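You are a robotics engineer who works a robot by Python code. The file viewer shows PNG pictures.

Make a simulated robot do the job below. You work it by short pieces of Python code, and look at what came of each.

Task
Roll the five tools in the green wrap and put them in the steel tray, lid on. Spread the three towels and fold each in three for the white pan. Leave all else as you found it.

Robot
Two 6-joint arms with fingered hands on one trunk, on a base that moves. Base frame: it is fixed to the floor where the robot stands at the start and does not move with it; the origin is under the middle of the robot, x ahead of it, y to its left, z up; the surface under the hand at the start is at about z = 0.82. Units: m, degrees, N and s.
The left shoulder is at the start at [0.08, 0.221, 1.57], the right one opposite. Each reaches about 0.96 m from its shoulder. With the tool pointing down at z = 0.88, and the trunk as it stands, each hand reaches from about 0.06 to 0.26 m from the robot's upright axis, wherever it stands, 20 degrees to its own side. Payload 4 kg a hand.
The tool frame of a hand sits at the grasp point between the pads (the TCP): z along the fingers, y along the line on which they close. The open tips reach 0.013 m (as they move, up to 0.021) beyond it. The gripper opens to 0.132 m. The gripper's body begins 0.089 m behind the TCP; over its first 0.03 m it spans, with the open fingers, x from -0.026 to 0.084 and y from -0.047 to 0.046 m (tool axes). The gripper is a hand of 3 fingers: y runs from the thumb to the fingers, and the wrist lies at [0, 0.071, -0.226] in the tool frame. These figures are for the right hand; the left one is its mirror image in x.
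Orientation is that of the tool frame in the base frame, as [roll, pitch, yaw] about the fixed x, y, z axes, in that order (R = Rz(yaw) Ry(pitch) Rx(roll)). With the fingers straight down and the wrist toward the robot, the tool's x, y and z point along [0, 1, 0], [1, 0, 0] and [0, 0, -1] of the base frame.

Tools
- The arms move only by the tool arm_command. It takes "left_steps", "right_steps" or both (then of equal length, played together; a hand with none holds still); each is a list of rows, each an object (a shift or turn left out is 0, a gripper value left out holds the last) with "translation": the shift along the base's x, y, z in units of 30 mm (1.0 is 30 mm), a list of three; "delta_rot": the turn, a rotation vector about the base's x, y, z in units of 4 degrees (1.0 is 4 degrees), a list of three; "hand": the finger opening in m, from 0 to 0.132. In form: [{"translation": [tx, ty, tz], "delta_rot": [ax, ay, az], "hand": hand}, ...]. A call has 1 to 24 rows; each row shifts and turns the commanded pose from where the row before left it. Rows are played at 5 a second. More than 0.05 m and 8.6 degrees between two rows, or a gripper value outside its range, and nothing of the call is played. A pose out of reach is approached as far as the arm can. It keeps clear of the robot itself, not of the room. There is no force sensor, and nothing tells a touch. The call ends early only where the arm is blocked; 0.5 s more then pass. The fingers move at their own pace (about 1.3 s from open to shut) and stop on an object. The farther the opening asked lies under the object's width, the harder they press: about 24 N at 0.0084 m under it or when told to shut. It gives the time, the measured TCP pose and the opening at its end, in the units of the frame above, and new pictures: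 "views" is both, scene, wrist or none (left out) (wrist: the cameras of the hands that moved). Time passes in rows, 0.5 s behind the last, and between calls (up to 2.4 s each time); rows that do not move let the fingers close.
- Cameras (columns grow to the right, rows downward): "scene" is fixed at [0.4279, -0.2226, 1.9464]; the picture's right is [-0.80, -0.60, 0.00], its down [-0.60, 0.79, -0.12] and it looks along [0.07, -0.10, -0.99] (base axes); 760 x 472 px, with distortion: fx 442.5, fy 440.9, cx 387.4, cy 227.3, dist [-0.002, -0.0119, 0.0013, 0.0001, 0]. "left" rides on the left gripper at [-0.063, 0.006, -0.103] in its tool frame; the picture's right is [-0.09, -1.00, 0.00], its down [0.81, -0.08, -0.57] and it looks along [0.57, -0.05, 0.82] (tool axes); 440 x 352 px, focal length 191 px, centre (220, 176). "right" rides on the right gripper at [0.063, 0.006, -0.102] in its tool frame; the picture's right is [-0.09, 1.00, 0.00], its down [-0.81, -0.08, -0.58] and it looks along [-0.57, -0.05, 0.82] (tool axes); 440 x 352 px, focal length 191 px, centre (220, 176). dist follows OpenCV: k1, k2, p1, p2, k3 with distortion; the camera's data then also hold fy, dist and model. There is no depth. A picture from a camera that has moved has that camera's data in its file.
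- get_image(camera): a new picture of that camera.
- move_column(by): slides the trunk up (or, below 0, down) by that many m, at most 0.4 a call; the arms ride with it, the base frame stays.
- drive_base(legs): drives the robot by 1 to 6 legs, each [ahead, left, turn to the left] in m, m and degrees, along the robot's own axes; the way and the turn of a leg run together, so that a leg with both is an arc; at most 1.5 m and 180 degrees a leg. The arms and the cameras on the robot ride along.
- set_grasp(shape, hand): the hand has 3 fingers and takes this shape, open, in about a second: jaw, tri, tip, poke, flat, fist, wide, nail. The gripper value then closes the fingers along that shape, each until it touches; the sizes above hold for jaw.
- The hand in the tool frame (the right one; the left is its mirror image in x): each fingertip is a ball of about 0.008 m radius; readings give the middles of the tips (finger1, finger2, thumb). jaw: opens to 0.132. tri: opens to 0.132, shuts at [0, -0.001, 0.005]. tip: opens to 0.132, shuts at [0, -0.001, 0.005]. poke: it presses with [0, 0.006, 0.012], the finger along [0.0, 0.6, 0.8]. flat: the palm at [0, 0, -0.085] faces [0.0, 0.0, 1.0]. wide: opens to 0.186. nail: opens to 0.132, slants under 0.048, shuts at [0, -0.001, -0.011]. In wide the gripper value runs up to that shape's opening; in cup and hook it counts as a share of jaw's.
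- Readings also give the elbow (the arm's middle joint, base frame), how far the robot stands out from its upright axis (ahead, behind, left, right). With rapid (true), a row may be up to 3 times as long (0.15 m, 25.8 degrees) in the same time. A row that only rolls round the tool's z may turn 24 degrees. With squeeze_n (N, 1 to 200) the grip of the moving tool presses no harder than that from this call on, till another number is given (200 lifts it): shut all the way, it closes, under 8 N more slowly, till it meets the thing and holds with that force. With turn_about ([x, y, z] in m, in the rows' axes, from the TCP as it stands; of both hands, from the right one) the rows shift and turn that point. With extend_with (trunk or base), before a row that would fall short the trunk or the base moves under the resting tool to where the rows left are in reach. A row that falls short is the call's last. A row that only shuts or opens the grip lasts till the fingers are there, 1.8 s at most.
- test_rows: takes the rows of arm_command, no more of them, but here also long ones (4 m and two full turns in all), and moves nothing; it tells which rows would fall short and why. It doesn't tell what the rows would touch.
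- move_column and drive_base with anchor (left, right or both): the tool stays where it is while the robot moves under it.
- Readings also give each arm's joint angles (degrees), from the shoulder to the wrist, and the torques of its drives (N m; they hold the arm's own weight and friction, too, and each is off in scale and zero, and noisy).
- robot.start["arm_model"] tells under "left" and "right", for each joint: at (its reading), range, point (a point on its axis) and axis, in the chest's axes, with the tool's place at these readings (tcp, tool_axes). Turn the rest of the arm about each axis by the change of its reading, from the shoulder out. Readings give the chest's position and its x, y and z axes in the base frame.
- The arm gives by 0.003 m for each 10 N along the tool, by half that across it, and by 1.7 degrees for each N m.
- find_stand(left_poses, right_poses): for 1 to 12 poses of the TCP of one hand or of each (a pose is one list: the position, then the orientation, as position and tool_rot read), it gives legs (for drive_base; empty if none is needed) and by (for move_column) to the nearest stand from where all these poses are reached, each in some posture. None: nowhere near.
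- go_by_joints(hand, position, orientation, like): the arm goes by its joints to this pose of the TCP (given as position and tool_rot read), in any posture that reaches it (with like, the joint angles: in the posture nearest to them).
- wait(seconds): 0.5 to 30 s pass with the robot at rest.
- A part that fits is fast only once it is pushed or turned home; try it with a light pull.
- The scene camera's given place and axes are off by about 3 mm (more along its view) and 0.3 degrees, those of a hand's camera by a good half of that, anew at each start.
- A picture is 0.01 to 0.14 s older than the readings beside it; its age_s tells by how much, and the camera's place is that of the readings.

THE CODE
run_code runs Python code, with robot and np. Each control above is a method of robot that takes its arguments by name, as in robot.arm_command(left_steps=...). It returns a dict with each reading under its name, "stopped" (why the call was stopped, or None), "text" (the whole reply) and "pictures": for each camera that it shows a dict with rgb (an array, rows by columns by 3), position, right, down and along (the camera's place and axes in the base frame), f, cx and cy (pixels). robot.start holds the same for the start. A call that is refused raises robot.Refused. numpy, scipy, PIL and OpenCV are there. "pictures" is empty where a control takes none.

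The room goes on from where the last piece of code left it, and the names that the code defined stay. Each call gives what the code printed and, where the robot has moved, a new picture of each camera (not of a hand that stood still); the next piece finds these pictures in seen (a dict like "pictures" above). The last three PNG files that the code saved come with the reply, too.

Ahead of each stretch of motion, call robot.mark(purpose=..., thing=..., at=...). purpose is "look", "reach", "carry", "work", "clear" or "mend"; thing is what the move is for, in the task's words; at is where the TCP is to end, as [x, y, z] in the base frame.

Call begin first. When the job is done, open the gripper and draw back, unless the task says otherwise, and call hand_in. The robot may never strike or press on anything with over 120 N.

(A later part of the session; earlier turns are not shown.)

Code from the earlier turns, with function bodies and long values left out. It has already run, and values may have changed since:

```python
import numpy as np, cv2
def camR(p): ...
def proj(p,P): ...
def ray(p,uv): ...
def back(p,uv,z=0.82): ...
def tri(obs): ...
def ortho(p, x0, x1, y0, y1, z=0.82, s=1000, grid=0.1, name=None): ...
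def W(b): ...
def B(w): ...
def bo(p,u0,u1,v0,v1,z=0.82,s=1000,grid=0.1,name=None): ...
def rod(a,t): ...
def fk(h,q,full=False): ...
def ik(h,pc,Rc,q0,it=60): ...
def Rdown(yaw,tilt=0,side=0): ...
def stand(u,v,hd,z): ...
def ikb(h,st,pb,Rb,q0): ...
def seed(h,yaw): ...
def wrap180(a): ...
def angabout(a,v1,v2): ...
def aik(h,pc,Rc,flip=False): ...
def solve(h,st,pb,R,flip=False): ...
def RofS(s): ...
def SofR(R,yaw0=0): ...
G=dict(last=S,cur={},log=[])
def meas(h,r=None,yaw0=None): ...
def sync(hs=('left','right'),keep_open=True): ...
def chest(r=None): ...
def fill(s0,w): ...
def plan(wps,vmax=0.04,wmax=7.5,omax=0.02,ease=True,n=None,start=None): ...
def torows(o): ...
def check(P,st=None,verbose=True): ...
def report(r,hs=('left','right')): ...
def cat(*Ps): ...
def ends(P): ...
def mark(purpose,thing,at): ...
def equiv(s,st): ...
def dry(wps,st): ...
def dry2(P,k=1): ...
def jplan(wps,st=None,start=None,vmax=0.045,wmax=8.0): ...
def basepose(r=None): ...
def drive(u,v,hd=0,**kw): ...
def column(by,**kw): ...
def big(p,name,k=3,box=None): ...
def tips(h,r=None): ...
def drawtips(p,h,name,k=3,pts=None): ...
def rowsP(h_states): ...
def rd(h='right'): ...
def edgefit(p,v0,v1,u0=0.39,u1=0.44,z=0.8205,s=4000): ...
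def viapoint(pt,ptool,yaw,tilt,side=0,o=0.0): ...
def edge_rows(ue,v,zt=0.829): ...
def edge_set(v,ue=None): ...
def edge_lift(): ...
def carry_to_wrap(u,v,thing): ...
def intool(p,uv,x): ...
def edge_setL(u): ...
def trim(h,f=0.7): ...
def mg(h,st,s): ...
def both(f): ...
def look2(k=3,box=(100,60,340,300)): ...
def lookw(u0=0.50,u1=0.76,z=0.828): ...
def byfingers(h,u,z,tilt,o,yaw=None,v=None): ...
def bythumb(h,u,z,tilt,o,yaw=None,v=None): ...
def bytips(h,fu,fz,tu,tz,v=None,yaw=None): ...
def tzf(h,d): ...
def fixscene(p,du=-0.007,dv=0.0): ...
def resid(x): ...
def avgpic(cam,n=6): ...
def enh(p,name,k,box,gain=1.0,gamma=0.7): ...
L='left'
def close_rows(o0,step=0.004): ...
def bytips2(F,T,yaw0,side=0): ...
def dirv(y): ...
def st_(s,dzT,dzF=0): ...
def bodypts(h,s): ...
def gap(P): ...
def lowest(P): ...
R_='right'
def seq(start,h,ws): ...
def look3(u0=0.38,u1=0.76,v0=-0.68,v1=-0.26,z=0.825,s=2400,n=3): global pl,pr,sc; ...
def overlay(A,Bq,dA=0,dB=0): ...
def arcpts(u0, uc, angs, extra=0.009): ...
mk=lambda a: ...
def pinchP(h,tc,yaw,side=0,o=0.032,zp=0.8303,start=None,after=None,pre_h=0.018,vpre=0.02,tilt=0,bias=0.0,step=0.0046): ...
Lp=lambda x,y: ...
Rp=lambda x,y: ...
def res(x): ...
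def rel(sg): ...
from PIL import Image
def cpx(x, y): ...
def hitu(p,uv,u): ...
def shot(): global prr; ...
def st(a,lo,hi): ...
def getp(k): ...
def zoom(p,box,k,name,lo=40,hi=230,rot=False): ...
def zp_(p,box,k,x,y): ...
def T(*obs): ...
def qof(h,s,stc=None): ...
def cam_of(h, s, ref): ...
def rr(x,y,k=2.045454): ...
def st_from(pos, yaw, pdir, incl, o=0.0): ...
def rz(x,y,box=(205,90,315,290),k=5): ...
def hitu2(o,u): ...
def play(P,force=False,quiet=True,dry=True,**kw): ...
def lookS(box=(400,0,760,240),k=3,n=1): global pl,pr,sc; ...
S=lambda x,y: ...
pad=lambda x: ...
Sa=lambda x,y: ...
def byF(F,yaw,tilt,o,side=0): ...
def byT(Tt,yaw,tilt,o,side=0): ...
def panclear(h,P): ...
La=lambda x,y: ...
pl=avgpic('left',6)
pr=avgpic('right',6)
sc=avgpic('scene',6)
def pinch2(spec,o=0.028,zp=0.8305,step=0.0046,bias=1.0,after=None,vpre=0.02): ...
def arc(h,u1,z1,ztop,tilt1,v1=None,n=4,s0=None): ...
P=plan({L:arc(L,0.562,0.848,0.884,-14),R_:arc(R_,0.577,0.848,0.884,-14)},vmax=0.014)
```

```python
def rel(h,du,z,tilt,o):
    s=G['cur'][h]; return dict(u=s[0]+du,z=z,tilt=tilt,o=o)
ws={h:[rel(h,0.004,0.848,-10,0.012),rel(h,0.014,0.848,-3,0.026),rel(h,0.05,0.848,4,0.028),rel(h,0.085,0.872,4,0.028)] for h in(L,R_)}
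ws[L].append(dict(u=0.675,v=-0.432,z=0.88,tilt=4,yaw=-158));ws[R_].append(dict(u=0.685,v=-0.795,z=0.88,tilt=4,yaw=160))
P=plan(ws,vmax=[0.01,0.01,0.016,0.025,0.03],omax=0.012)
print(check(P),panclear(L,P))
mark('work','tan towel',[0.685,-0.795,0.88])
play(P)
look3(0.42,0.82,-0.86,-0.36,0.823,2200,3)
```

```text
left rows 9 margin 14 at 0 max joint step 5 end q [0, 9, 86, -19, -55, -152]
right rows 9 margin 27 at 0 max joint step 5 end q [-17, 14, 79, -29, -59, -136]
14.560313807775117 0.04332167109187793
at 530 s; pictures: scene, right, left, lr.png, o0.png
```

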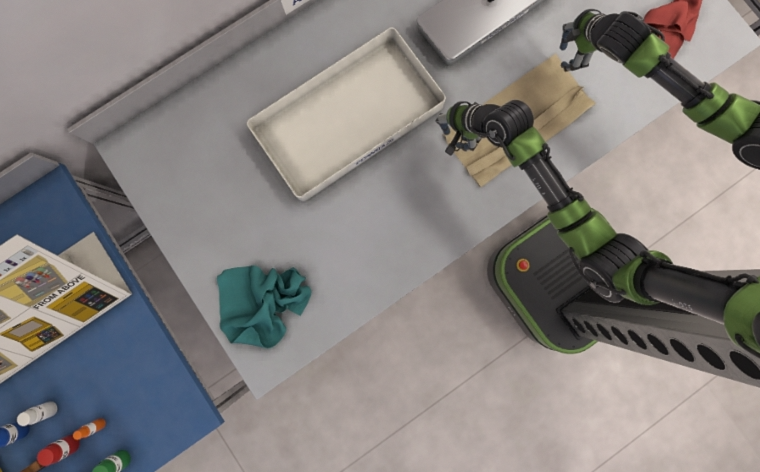

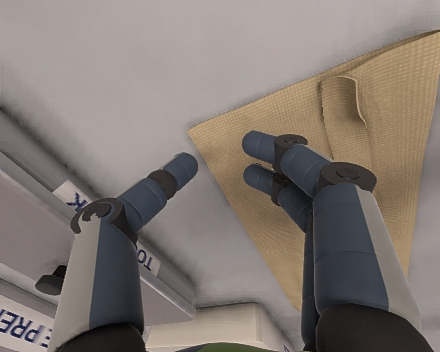

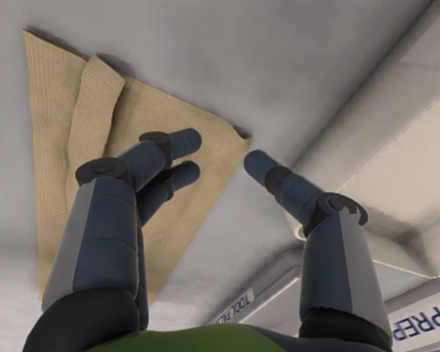

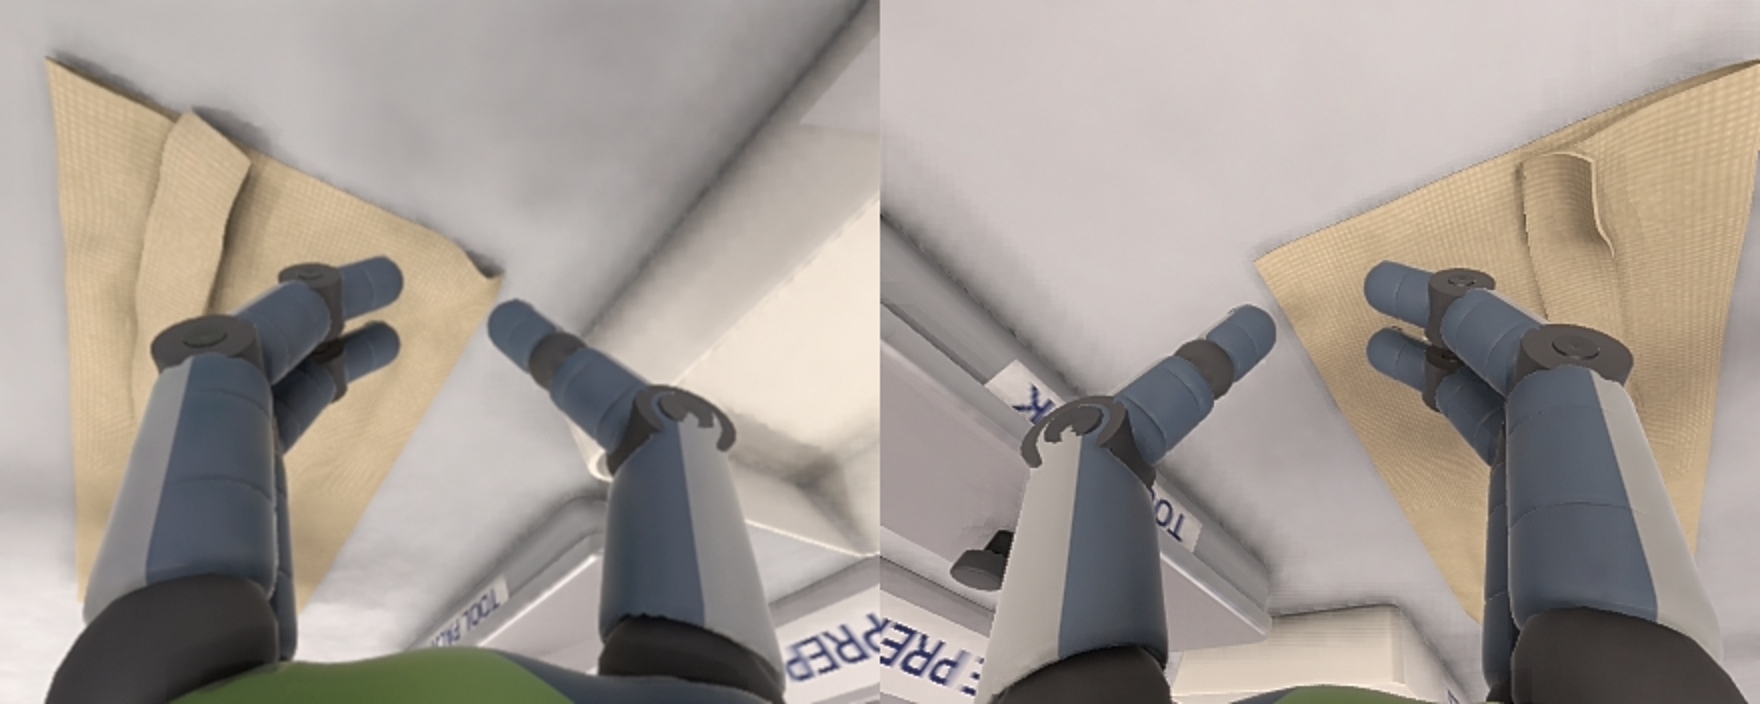

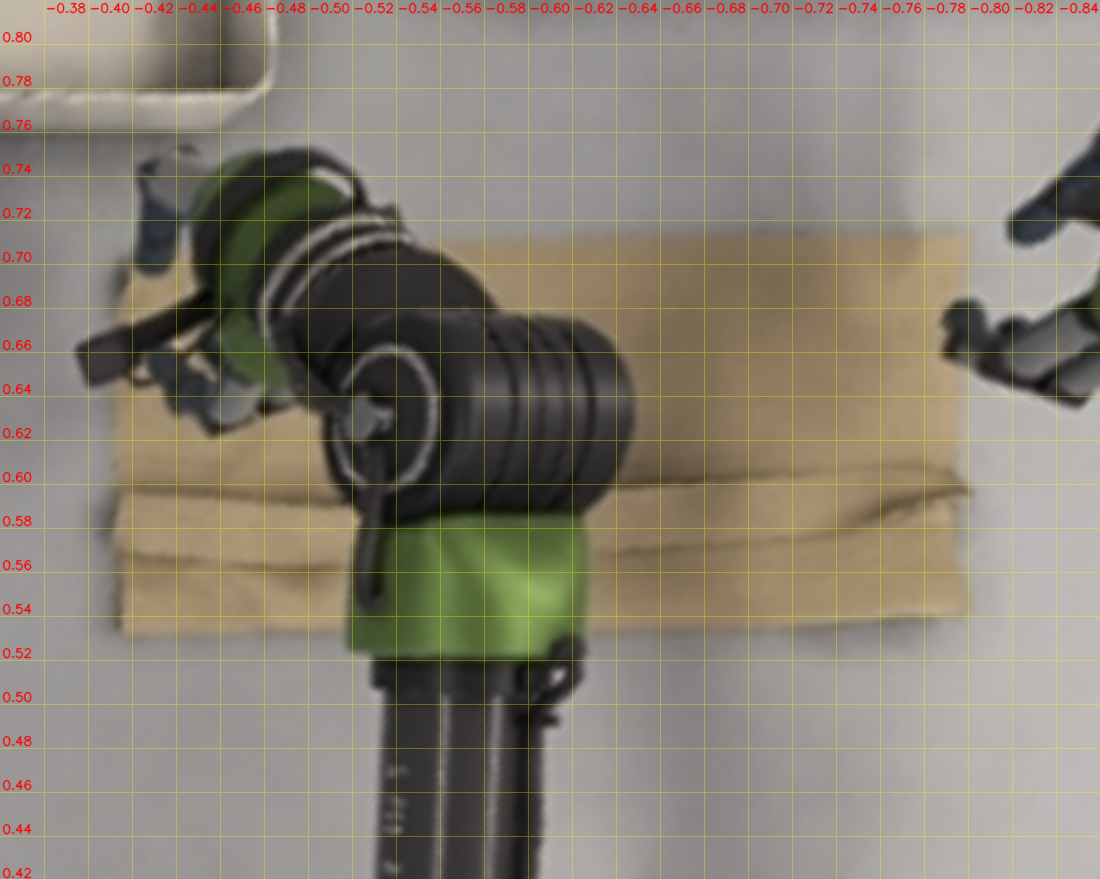

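```python
Image.fromarray(np.hstack([bo(pl,0.50,0.64,-0.52,-0.39,z=0.828,s=5500,grid=0.01),bo(pr,0.50,0.64,-0.84,-0.71,z=0.828,s=5500,grid=0.01)])).save('a1.png')
zoom(pr,(290,20,440,170),6,'a2.png',20,200)
zoom(pl,(10,10,160,160),6,'a3.png',20,200)
```

```text
at 530 s; pictures: a1.png, a2.png, a3.png
```

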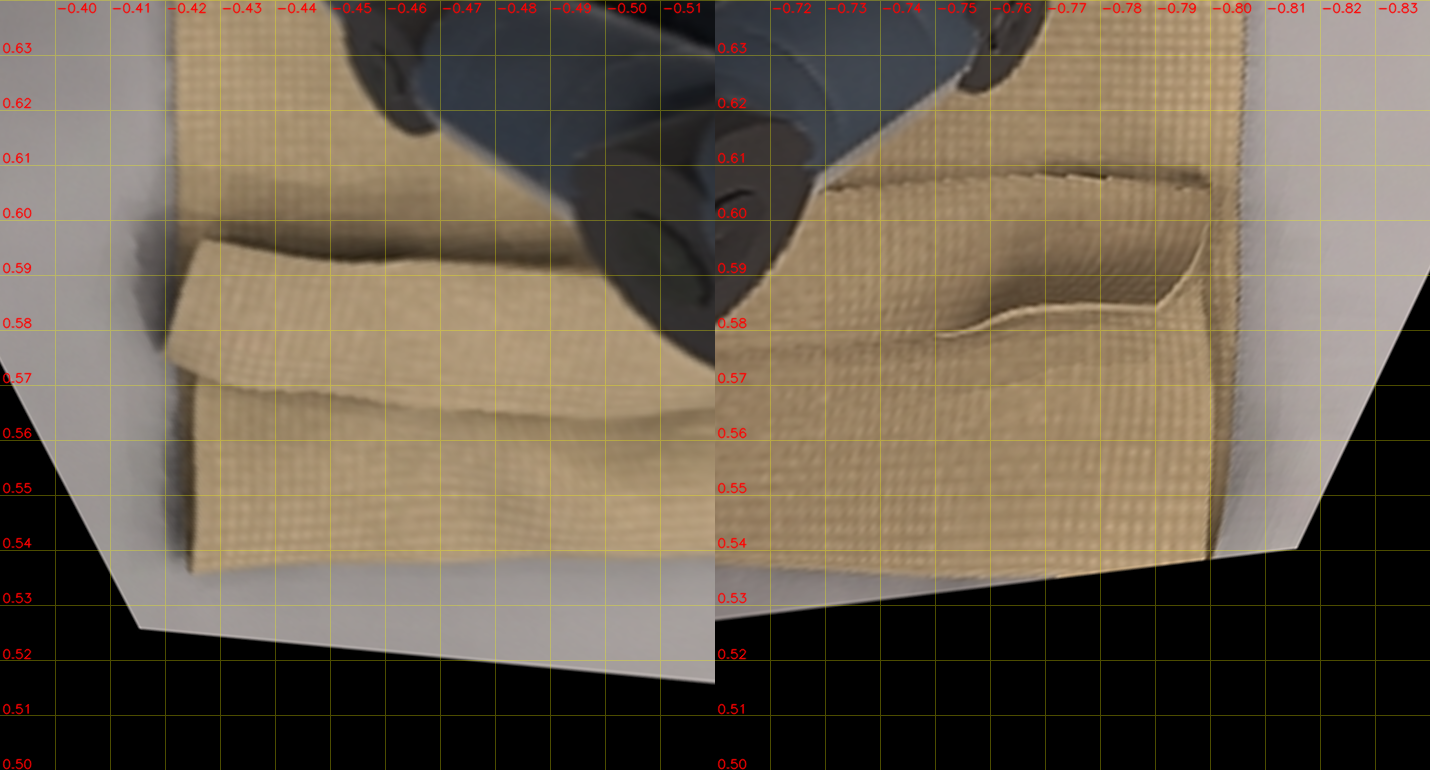

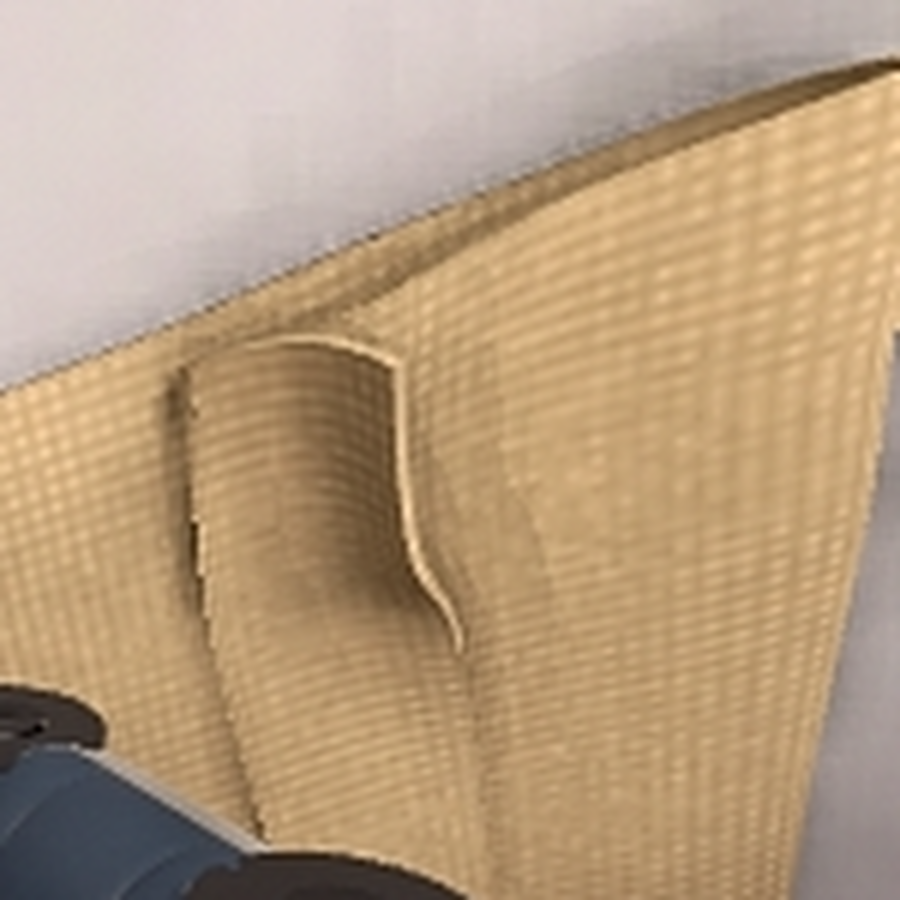

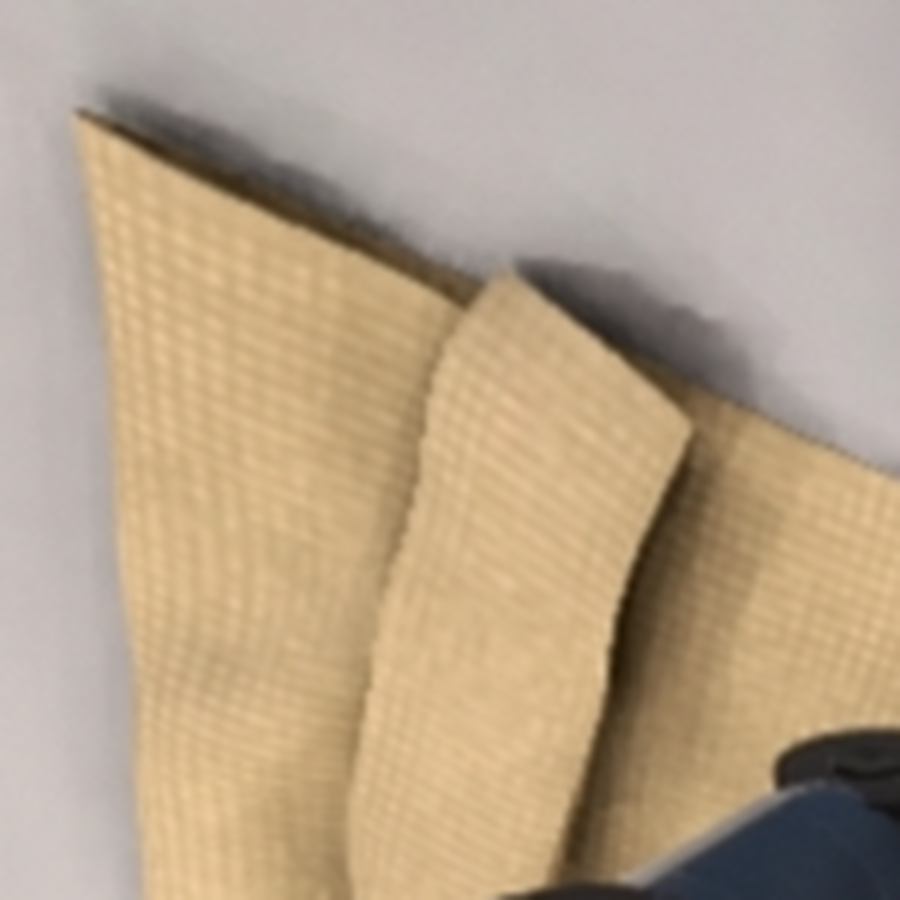

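```python
mark('mend','tan towel',[0.607,-0.785,0.845])
wr=[[0.615,-0.788,0.878,168,2,0,0.03],[0.598,-0.784,0.862,170,0,0,0.028],[0.597,-0.784,0.8445,170,0,0,0.028]]
P1=plan({R_:wr},vmax=[0.03,0.02,0.01])
n=6
P2=seq(P1[R_][-1],R_,[dict(o=0.028*(1-i/n),u=0.597+0.008*i/n) for i in range(1,n+1)]+[dict(o=0)])
P3=plan({R_:[dict(z=0.862,u=0.612)]},vmax=0.012,start=ends(P2))
PR=cat(P1,P2,P3)
PL=plan({L:[[0.575,-0.425,0.872,-160,4,0,0.034]]},vmax=0.025)
P=overlay(PR,PL); print(check(P))
play(P,squeeze_n=24)
print(meas(R_),tips(R_))
look3(0.42,0.82,-0.86,-0.36,0.823,2200,3)
zoom(pl,(150,80,300,220),6,'a3.png',20,200)
```

```text
right rows 17 margin 25 at 17 max joint step 6 end q [-19, 4, 90, -21, -60, -147]
left rows 17 margin 16 at 6 max joint step 4 end q [1, -6, 103, -16, -55, -156]
15.534562514202435
[  0.61135107  -0.78287418   0.8607     169.59082523  -0.09999985  -0.10000015   0.        ] [[ 0.60784269 -0.79472608  0.85538082]
 [ 0.61075971 -0.77055767  0.85672584]
 [ 0.61541356 -0.78340931  0.85629321]]
at 535 s; pictures: scene, right, left, lr.png, o0.png, a3.png
```

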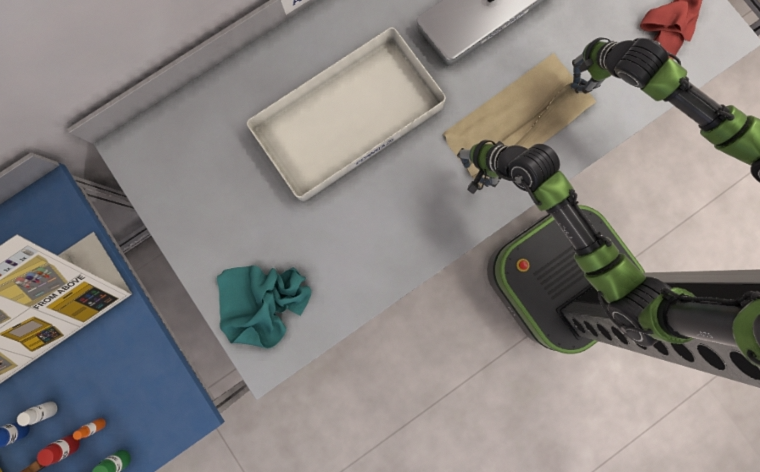

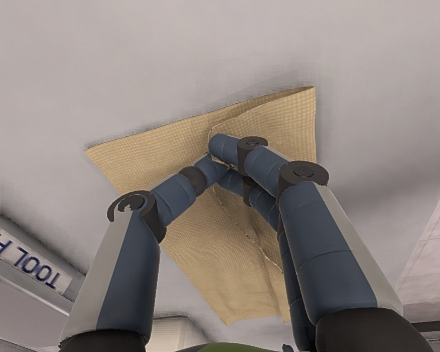

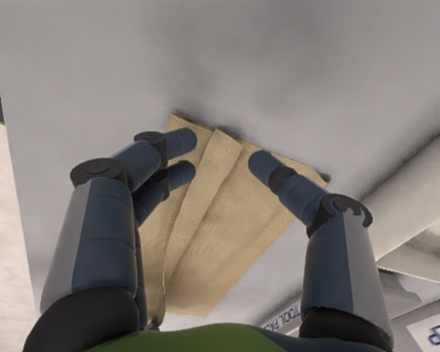

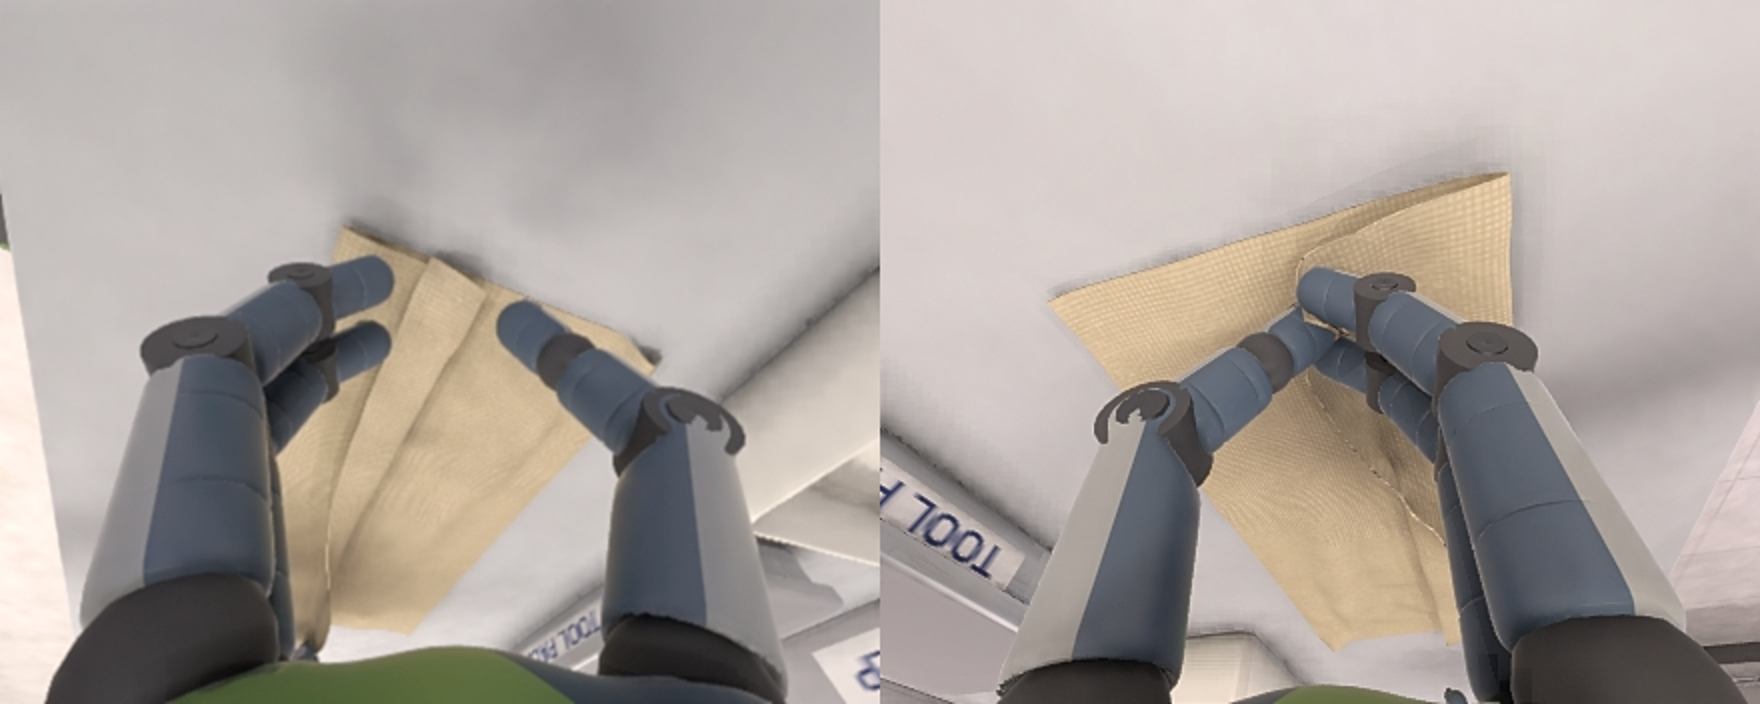

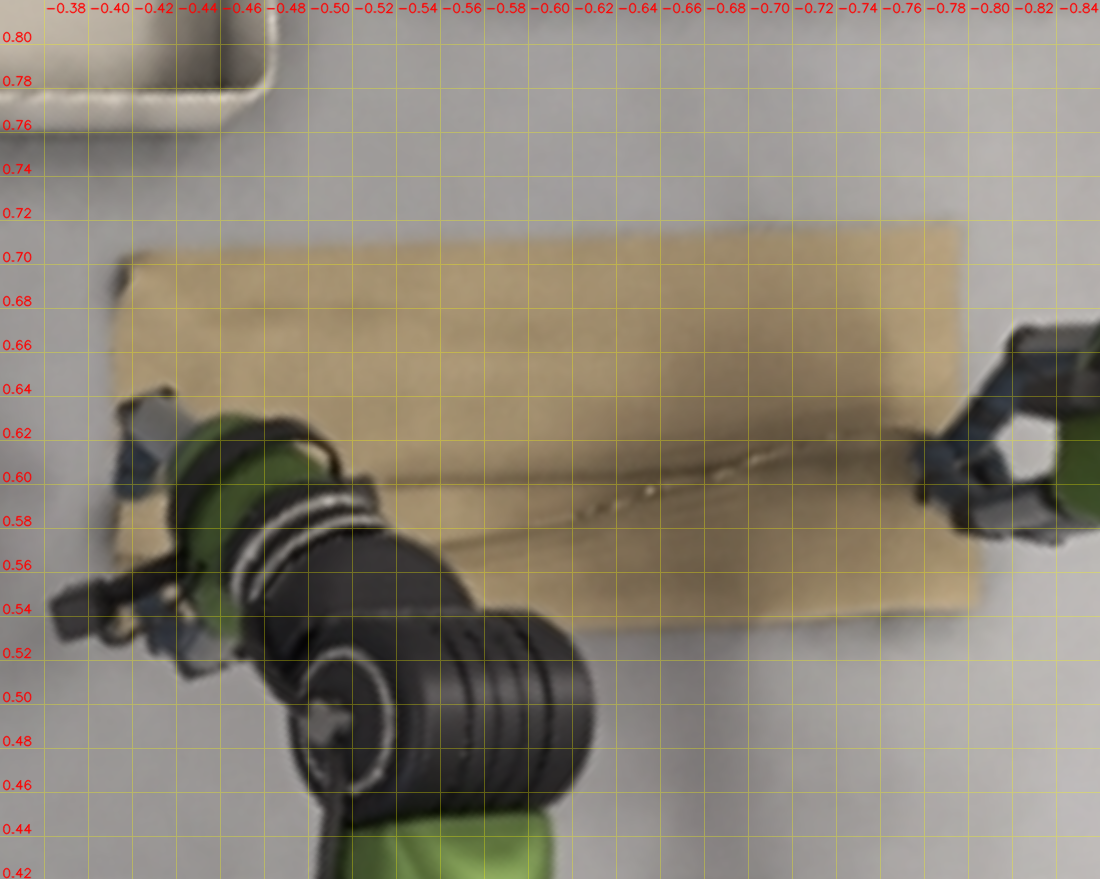

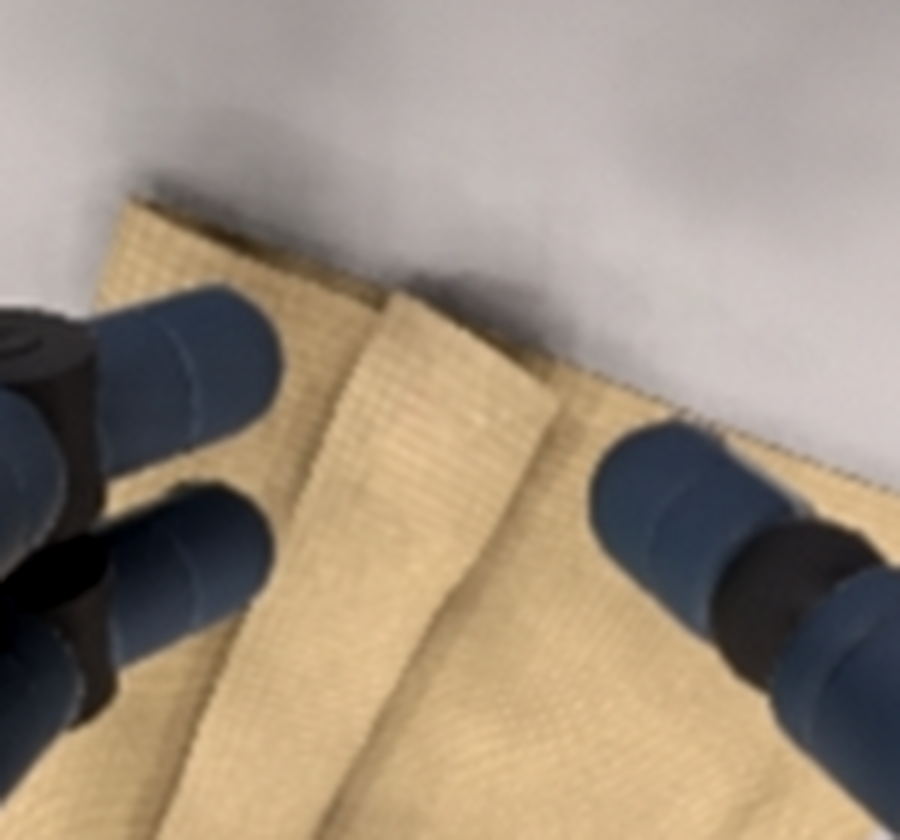

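```python
o=0.024
ws=[byF([0.562,-0.585,0.872],-163,2,o,16),byF([0.565,-0.607,0.841],-165,1,o,18)]
P1=plan({L:ws},vmax=[0.04,0.014])
P2=plan({L:[byF([0.581,-0.565,0.840],-165,1,o,14),byF([0.585,-0.50,0.838],-164,0,0.02,6),byF([0.584,-0.444,0.8372],-163,0,0.018,0)]},vmax=0.02,start=ends(P1))
s=P2[L][-1]; n=4
P3=seq(s,L,[dict(o=0.018*(1-i/n),u=s[0]+0.001*i/n,v=s[1]-0.0*i/n) for i in range(1,n+1)]+[dict(o=0),dict(o=0)])
P=cat(P1,P2,P3); print(check(P),gap(P),np.round(s,3))
mark('mend','tan towel',list(s[:3]))
play(P,squeeze_n=24)
print(meas(L),tips(L),tips(R_))
look3(0.42,0.82,-0.86,-0.36,0.823,2200,3)
```

```text
left rows 24 margin 13 at 18 max joint step 5 end q [0, 0, 92, -14, -54, -159]
13.266428677876206 (np.float64(0.106), 7) [   0.601   -0.439    0.842 -163.       0.      -0.       0.018]
[   0.59990988   -0.44022112    0.8436     -163.31109461   -0.19999238    0.50000305    0.0049    ] [[ 0.59177677 -0.43089215  0.84031933]
 [ 0.59877457 -0.45353816  0.84022547]
 [ 0.60365546 -0.43982438  0.84409317]] [[ 0.60816801 -0.7947291   0.85557854]
 [ 0.6110828  -0.77056027  0.85692095]
 [ 0.61573735 -0.78341205  0.85650036]]
at 541 s; pictures: scene, left, lr.png, o0.png
```

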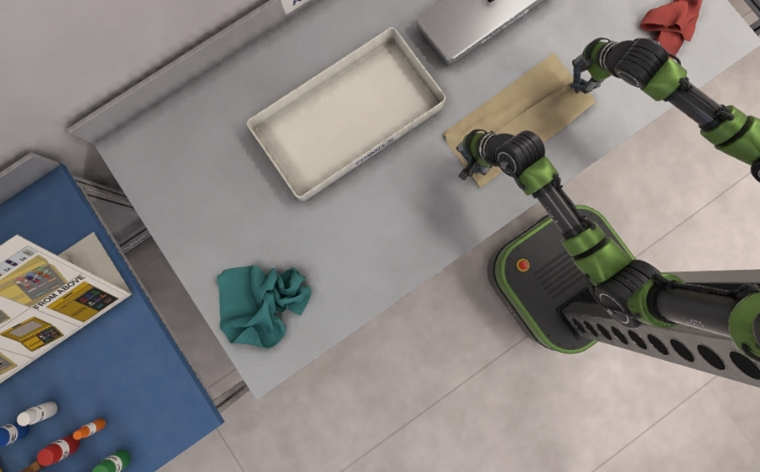

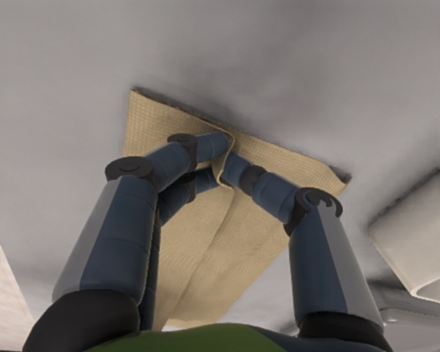

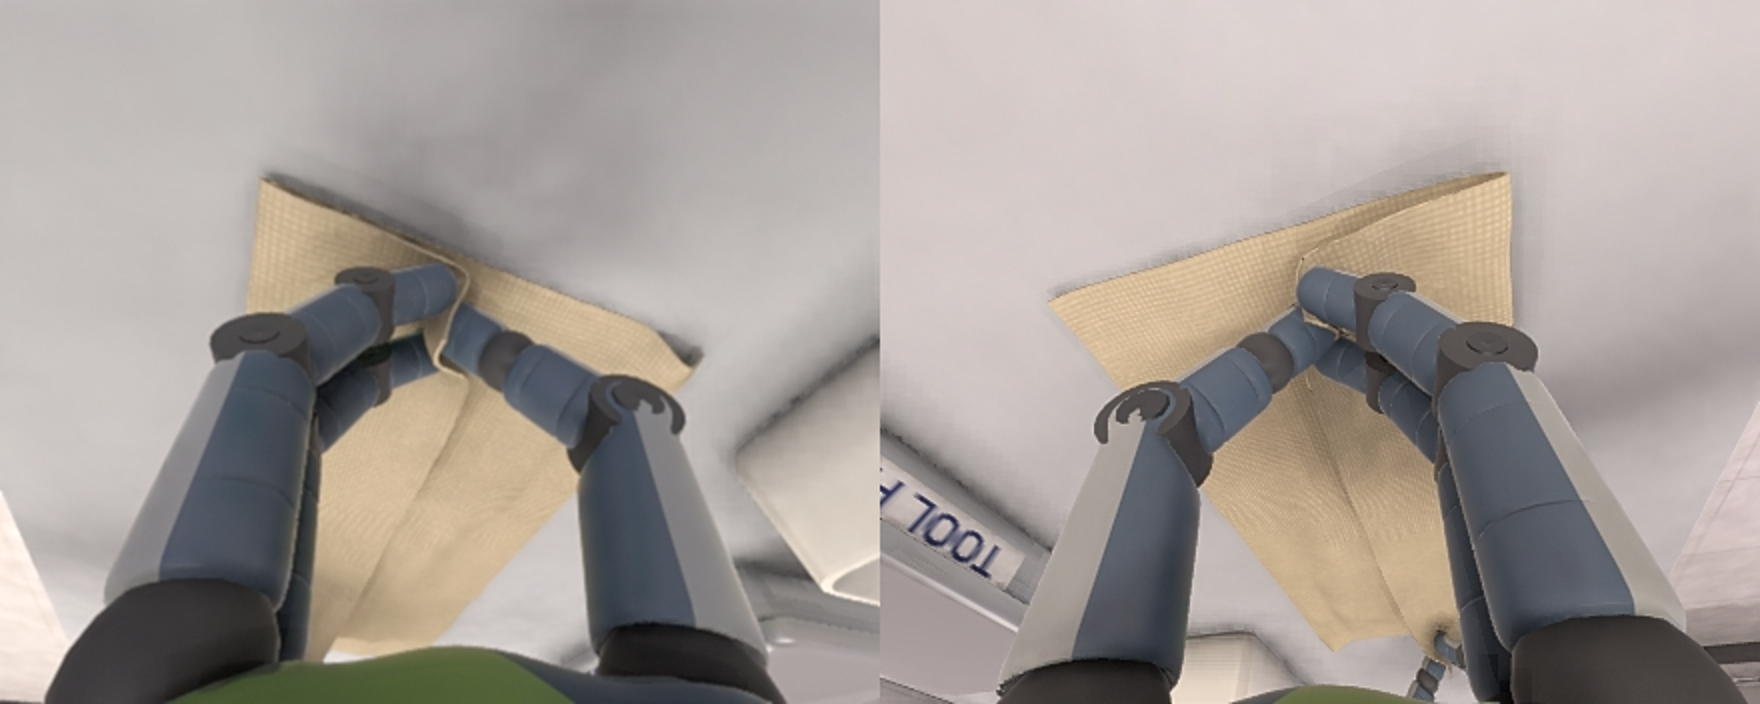

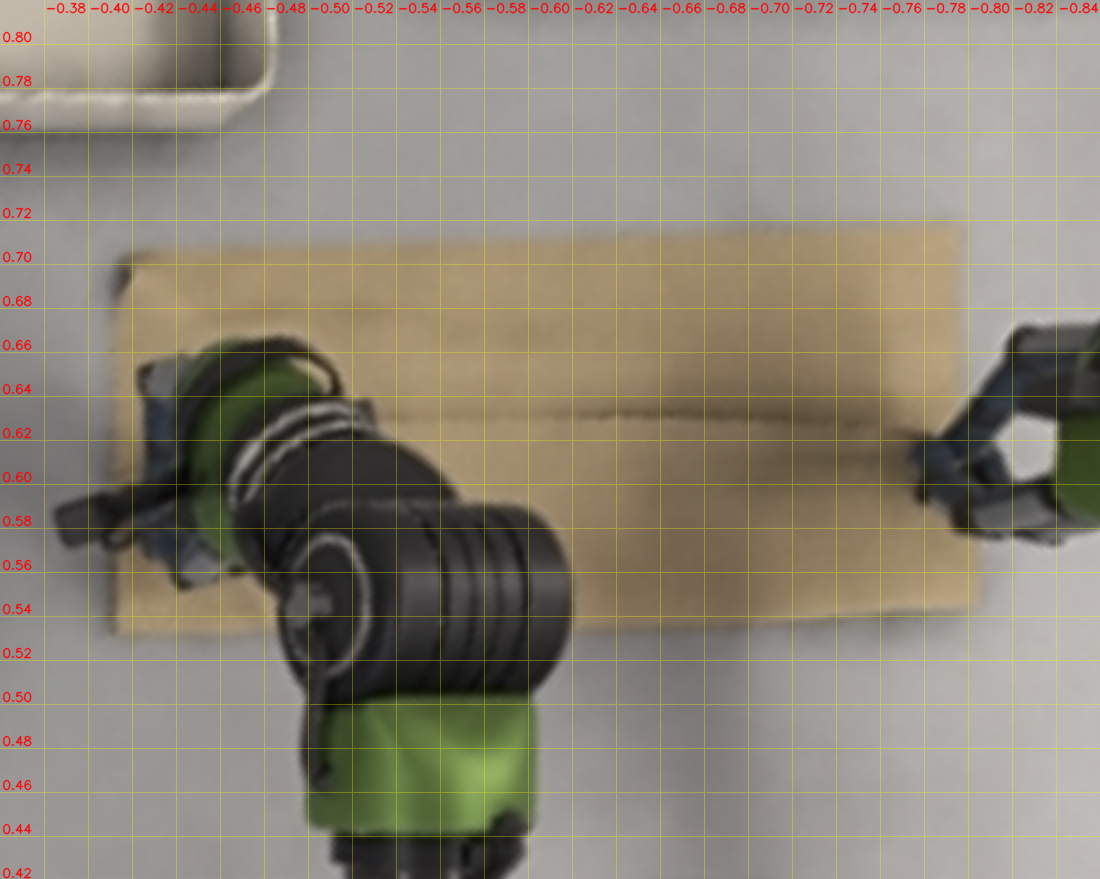

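```python
wl=[[0.60,-0.447,0.90,-162,4,0,0],[0.615,-0.475,1.02,-160,12,0,0],[0.66,-0.508,1.18,-158,20,0,0]]
wr=[[0.606,-0.791,0.911,167,4,0,0],[0.617,-0.819,1.03,162,12,0,0],[0.66,-0.852,1.19,158,20,0,0]]
P=plan({L:wl,R_:wr},vmax=[0.02,0.03,0.03]); print(check(P),gap(P))
mark('carry','tan towel',[0.66,-0.852,1.19])
play(P)
print(meas(L),meas(R_))
lookS((440,0,760,220),3)
```

```text
left rows 14 margin 13 at 0 max joint step 4 end q [-15, 17, 125, -32, -88, -158]
right rows 14 margin 13 at 14 max joint step 4 end q [-16, 18, 125, -32, -89, -159]
13.3513795532306 (np.float64(0.116), 14)
[   0.6571947    -0.51076345    1.1796     -158.53813268   19.5998757     0.21230117    0.0045    ] [  0.66111972  -0.85104435   1.19       157.86304951  19.89987364   0.21270065   0.        ]
at 545 s; pictures: scene, right, left, lr.png, a.png
```

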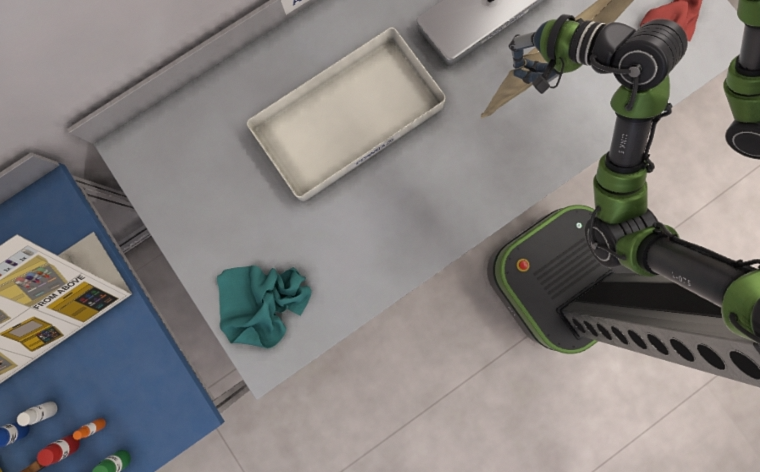

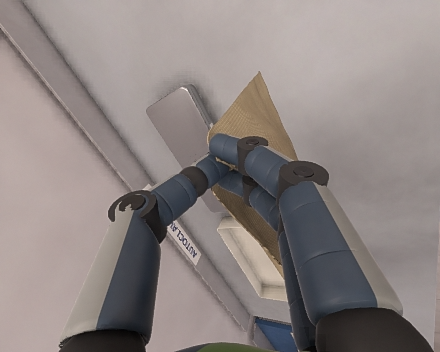

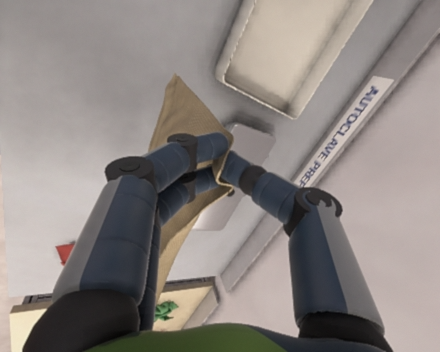

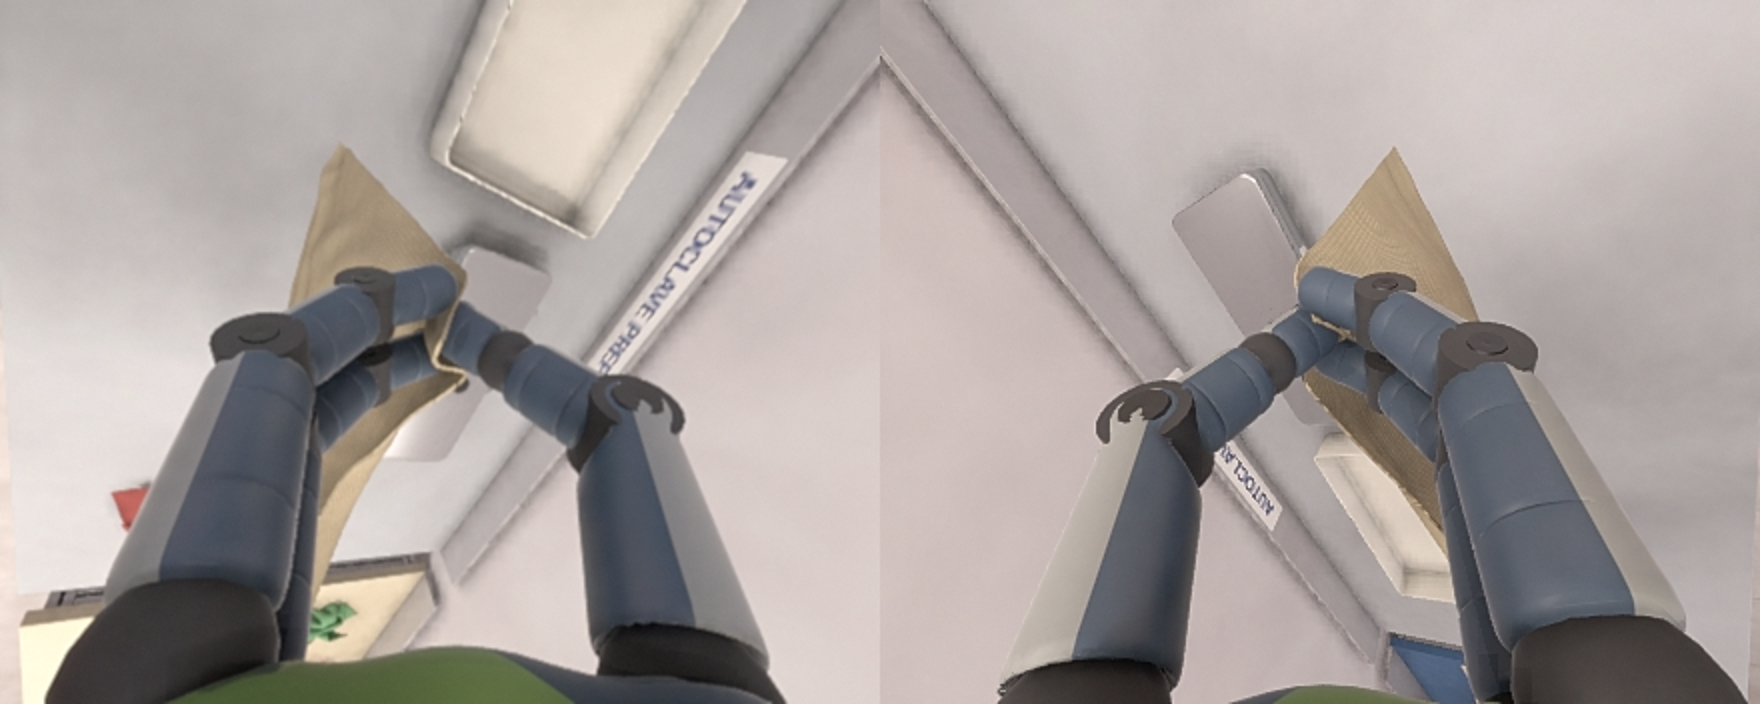

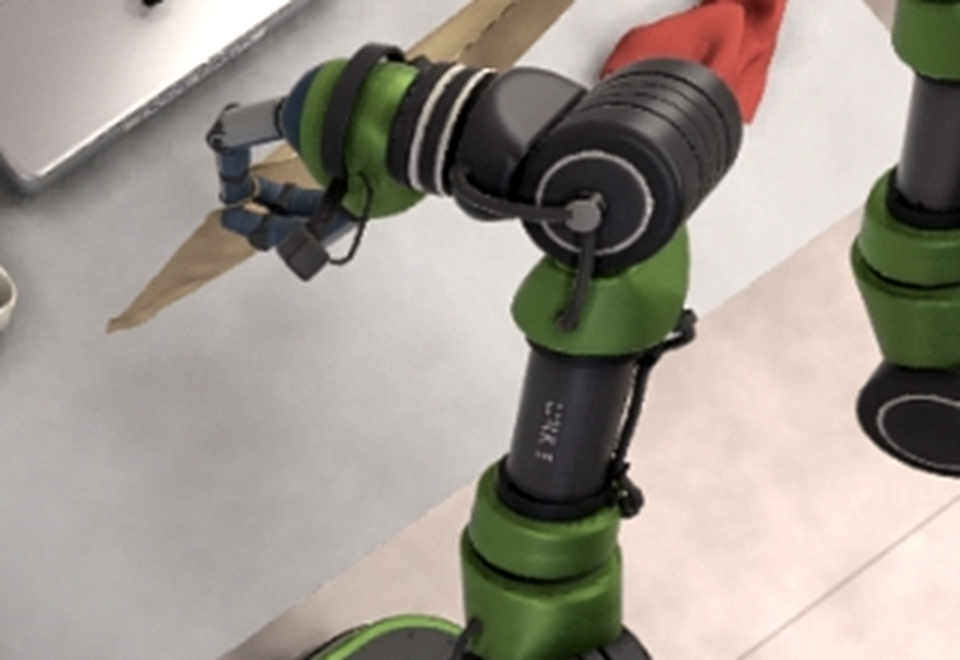

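```python
print(basepose())
mark('carry','tan towel',[0.79,-0.41,1.19])
drive(0.20,-0.240,0)
print(G['cur'])
lookS((220,0,540,220),3)
```

```text
[ 0.06924797 -0.68385941 -0.1093493 ]
base [ 0.214 -0.239 -0.709] stopped None t 549.3
{'left': array([   0.79690093,   -0.07423352,    1.1812    , -158.83773911,   19.69987502,    0.21243351,    0.        ]), 'right': array([  0.79887155,  -0.41305143,   1.1895    , 157.69924856,  19.89971569,   0.31905076,   0.        ])}
at 551 s; pictures: scene, right, left, lr.png, a.png
```

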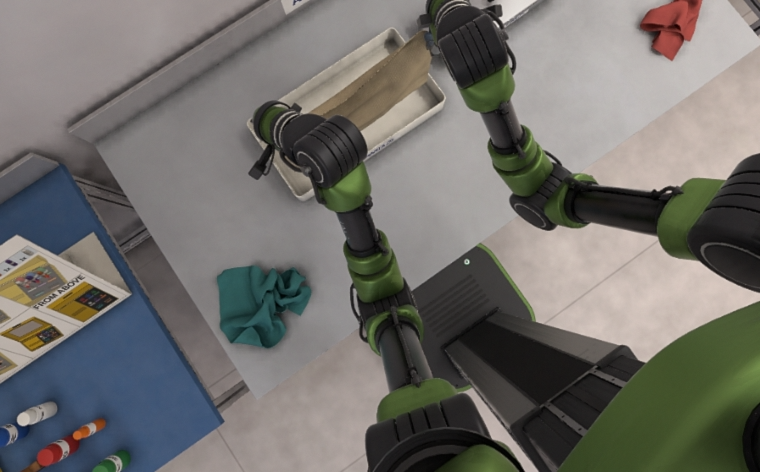

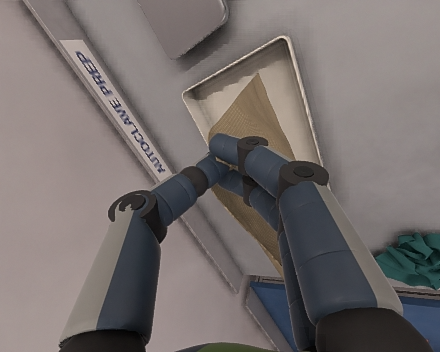

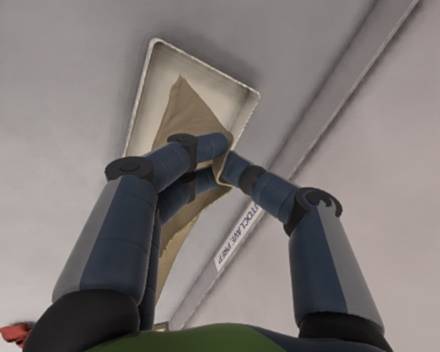

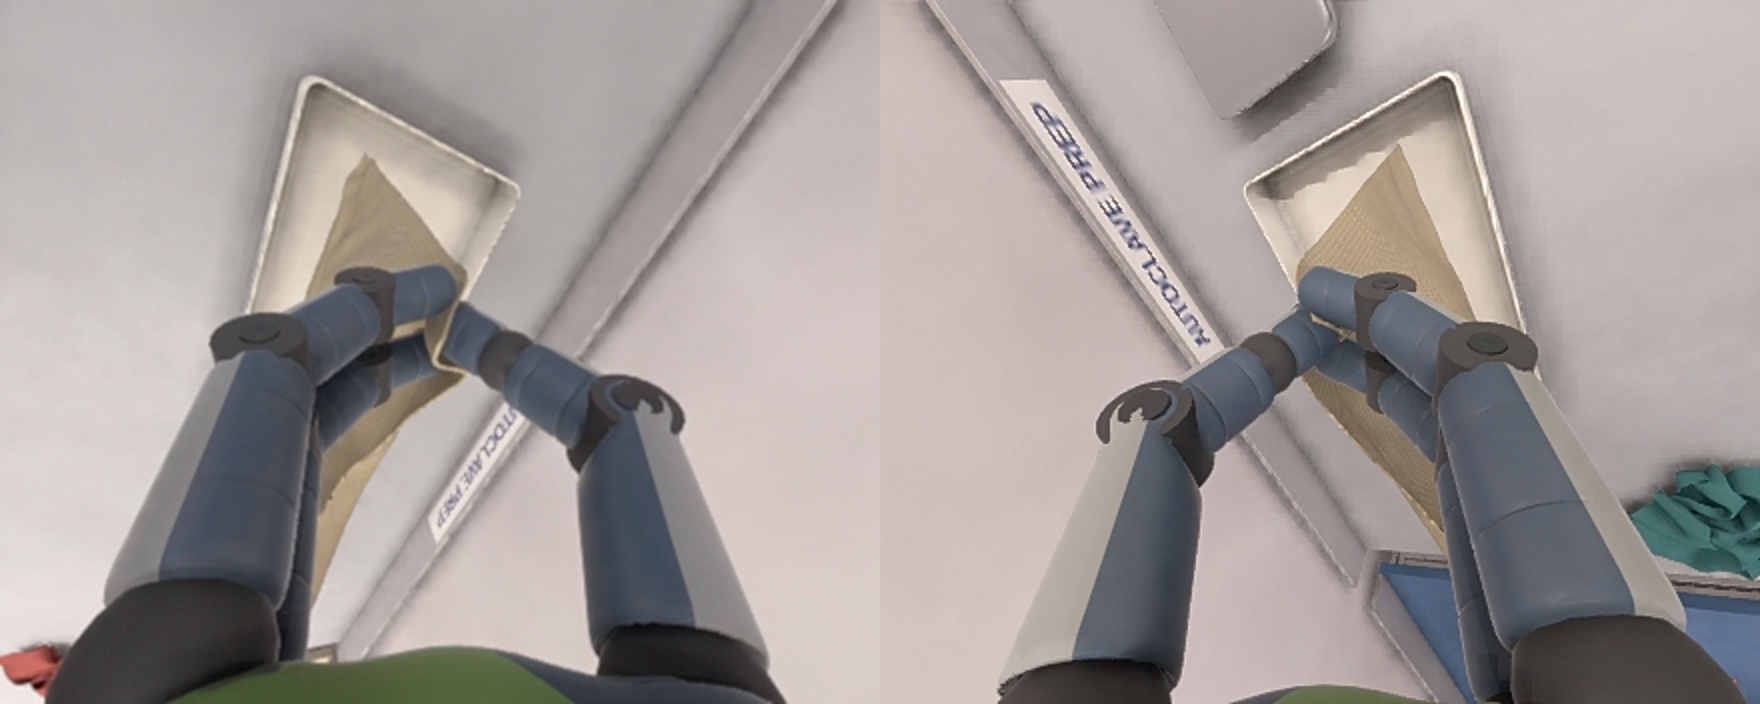

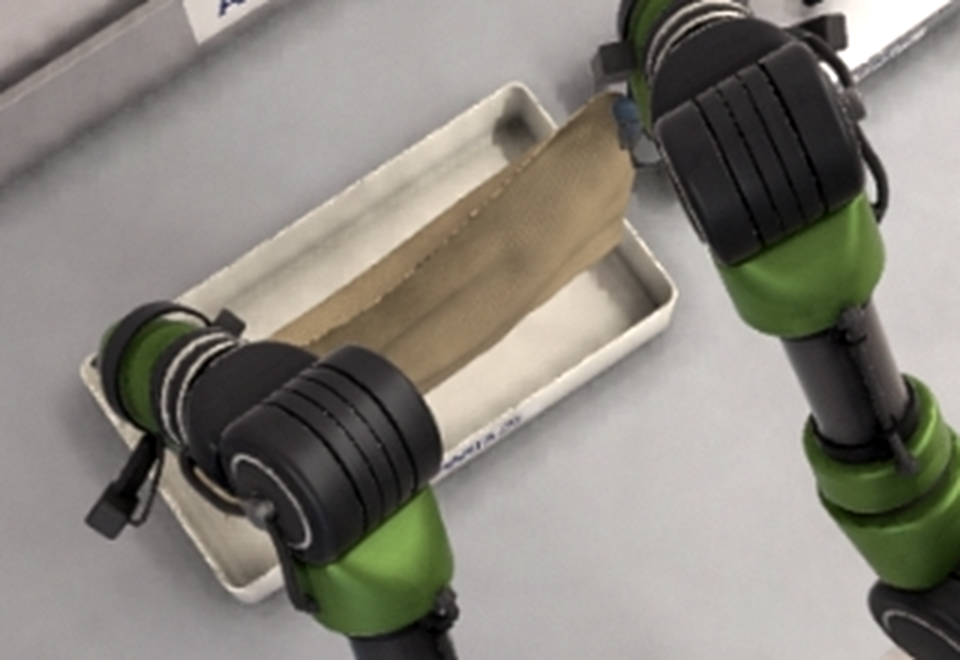

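```python
Image.fromarray(np.hstack([bo(pl,0.72,1.04,-0.24,0.04,z=0.883,s=2800,grid=0.02),bo(pr,0.72,1.04,-0.52,-0.24,z=0.883,s=2800,grid=0.02)])).save('a1.png')
for z in(0.90,0.91,0.92,0.93): print(z,np.round(B(back(*Lp(363,152),z)),3),np.round(B(back(*Rp(1398,143),z)),3))
scf=fixscene(sc,-0.006,-0.006); S=lambda x,y:zp_(scf,(220,0),3,x,y)
print(T(Rp(1398,143),S(618,250)))
for nm,xy in(('NR',(678,295)),('FR',(515,82)),('NL',(240,602)),('FL',(80,368))): print(nm,np.round(B(back(*S(*xy),0.883)),3))
print(meas(L),meas(R_))
```

```text
0.9 [ 0.819 -0.059  0.9  ] [ 0.82  -0.439  0.9  ]
0.91 [ 0.817 -0.058  0.91 ] [ 0.818 -0.439  0.91 ]
0.92 [ 0.815 -0.058  0.92 ] [ 0.816 -0.44   0.92 ]
0.93 [ 0.813 -0.057  0.93 ] [ 0.813 -0.44   0.93 ]
(array([ 0.8171, -0.4393,  0.9082]), array([0.0012, 0.0012]))
NR [ 0.763 -0.466  0.883]
FR [ 0.999 -0.464  0.883]
NL [ 0.754 -0.021  0.883]
FL [ 0.996 -0.021  0.883]
[   0.79690093   -0.07423352    1.1812     -158.83773911   19.69987502    0.21243351    0.0045    ] [  0.79887155  -0.41305143   1.1895     157.69924856  19.89971569   0.31905076   0.        ]
at 551 s; pictures: a1.png
```

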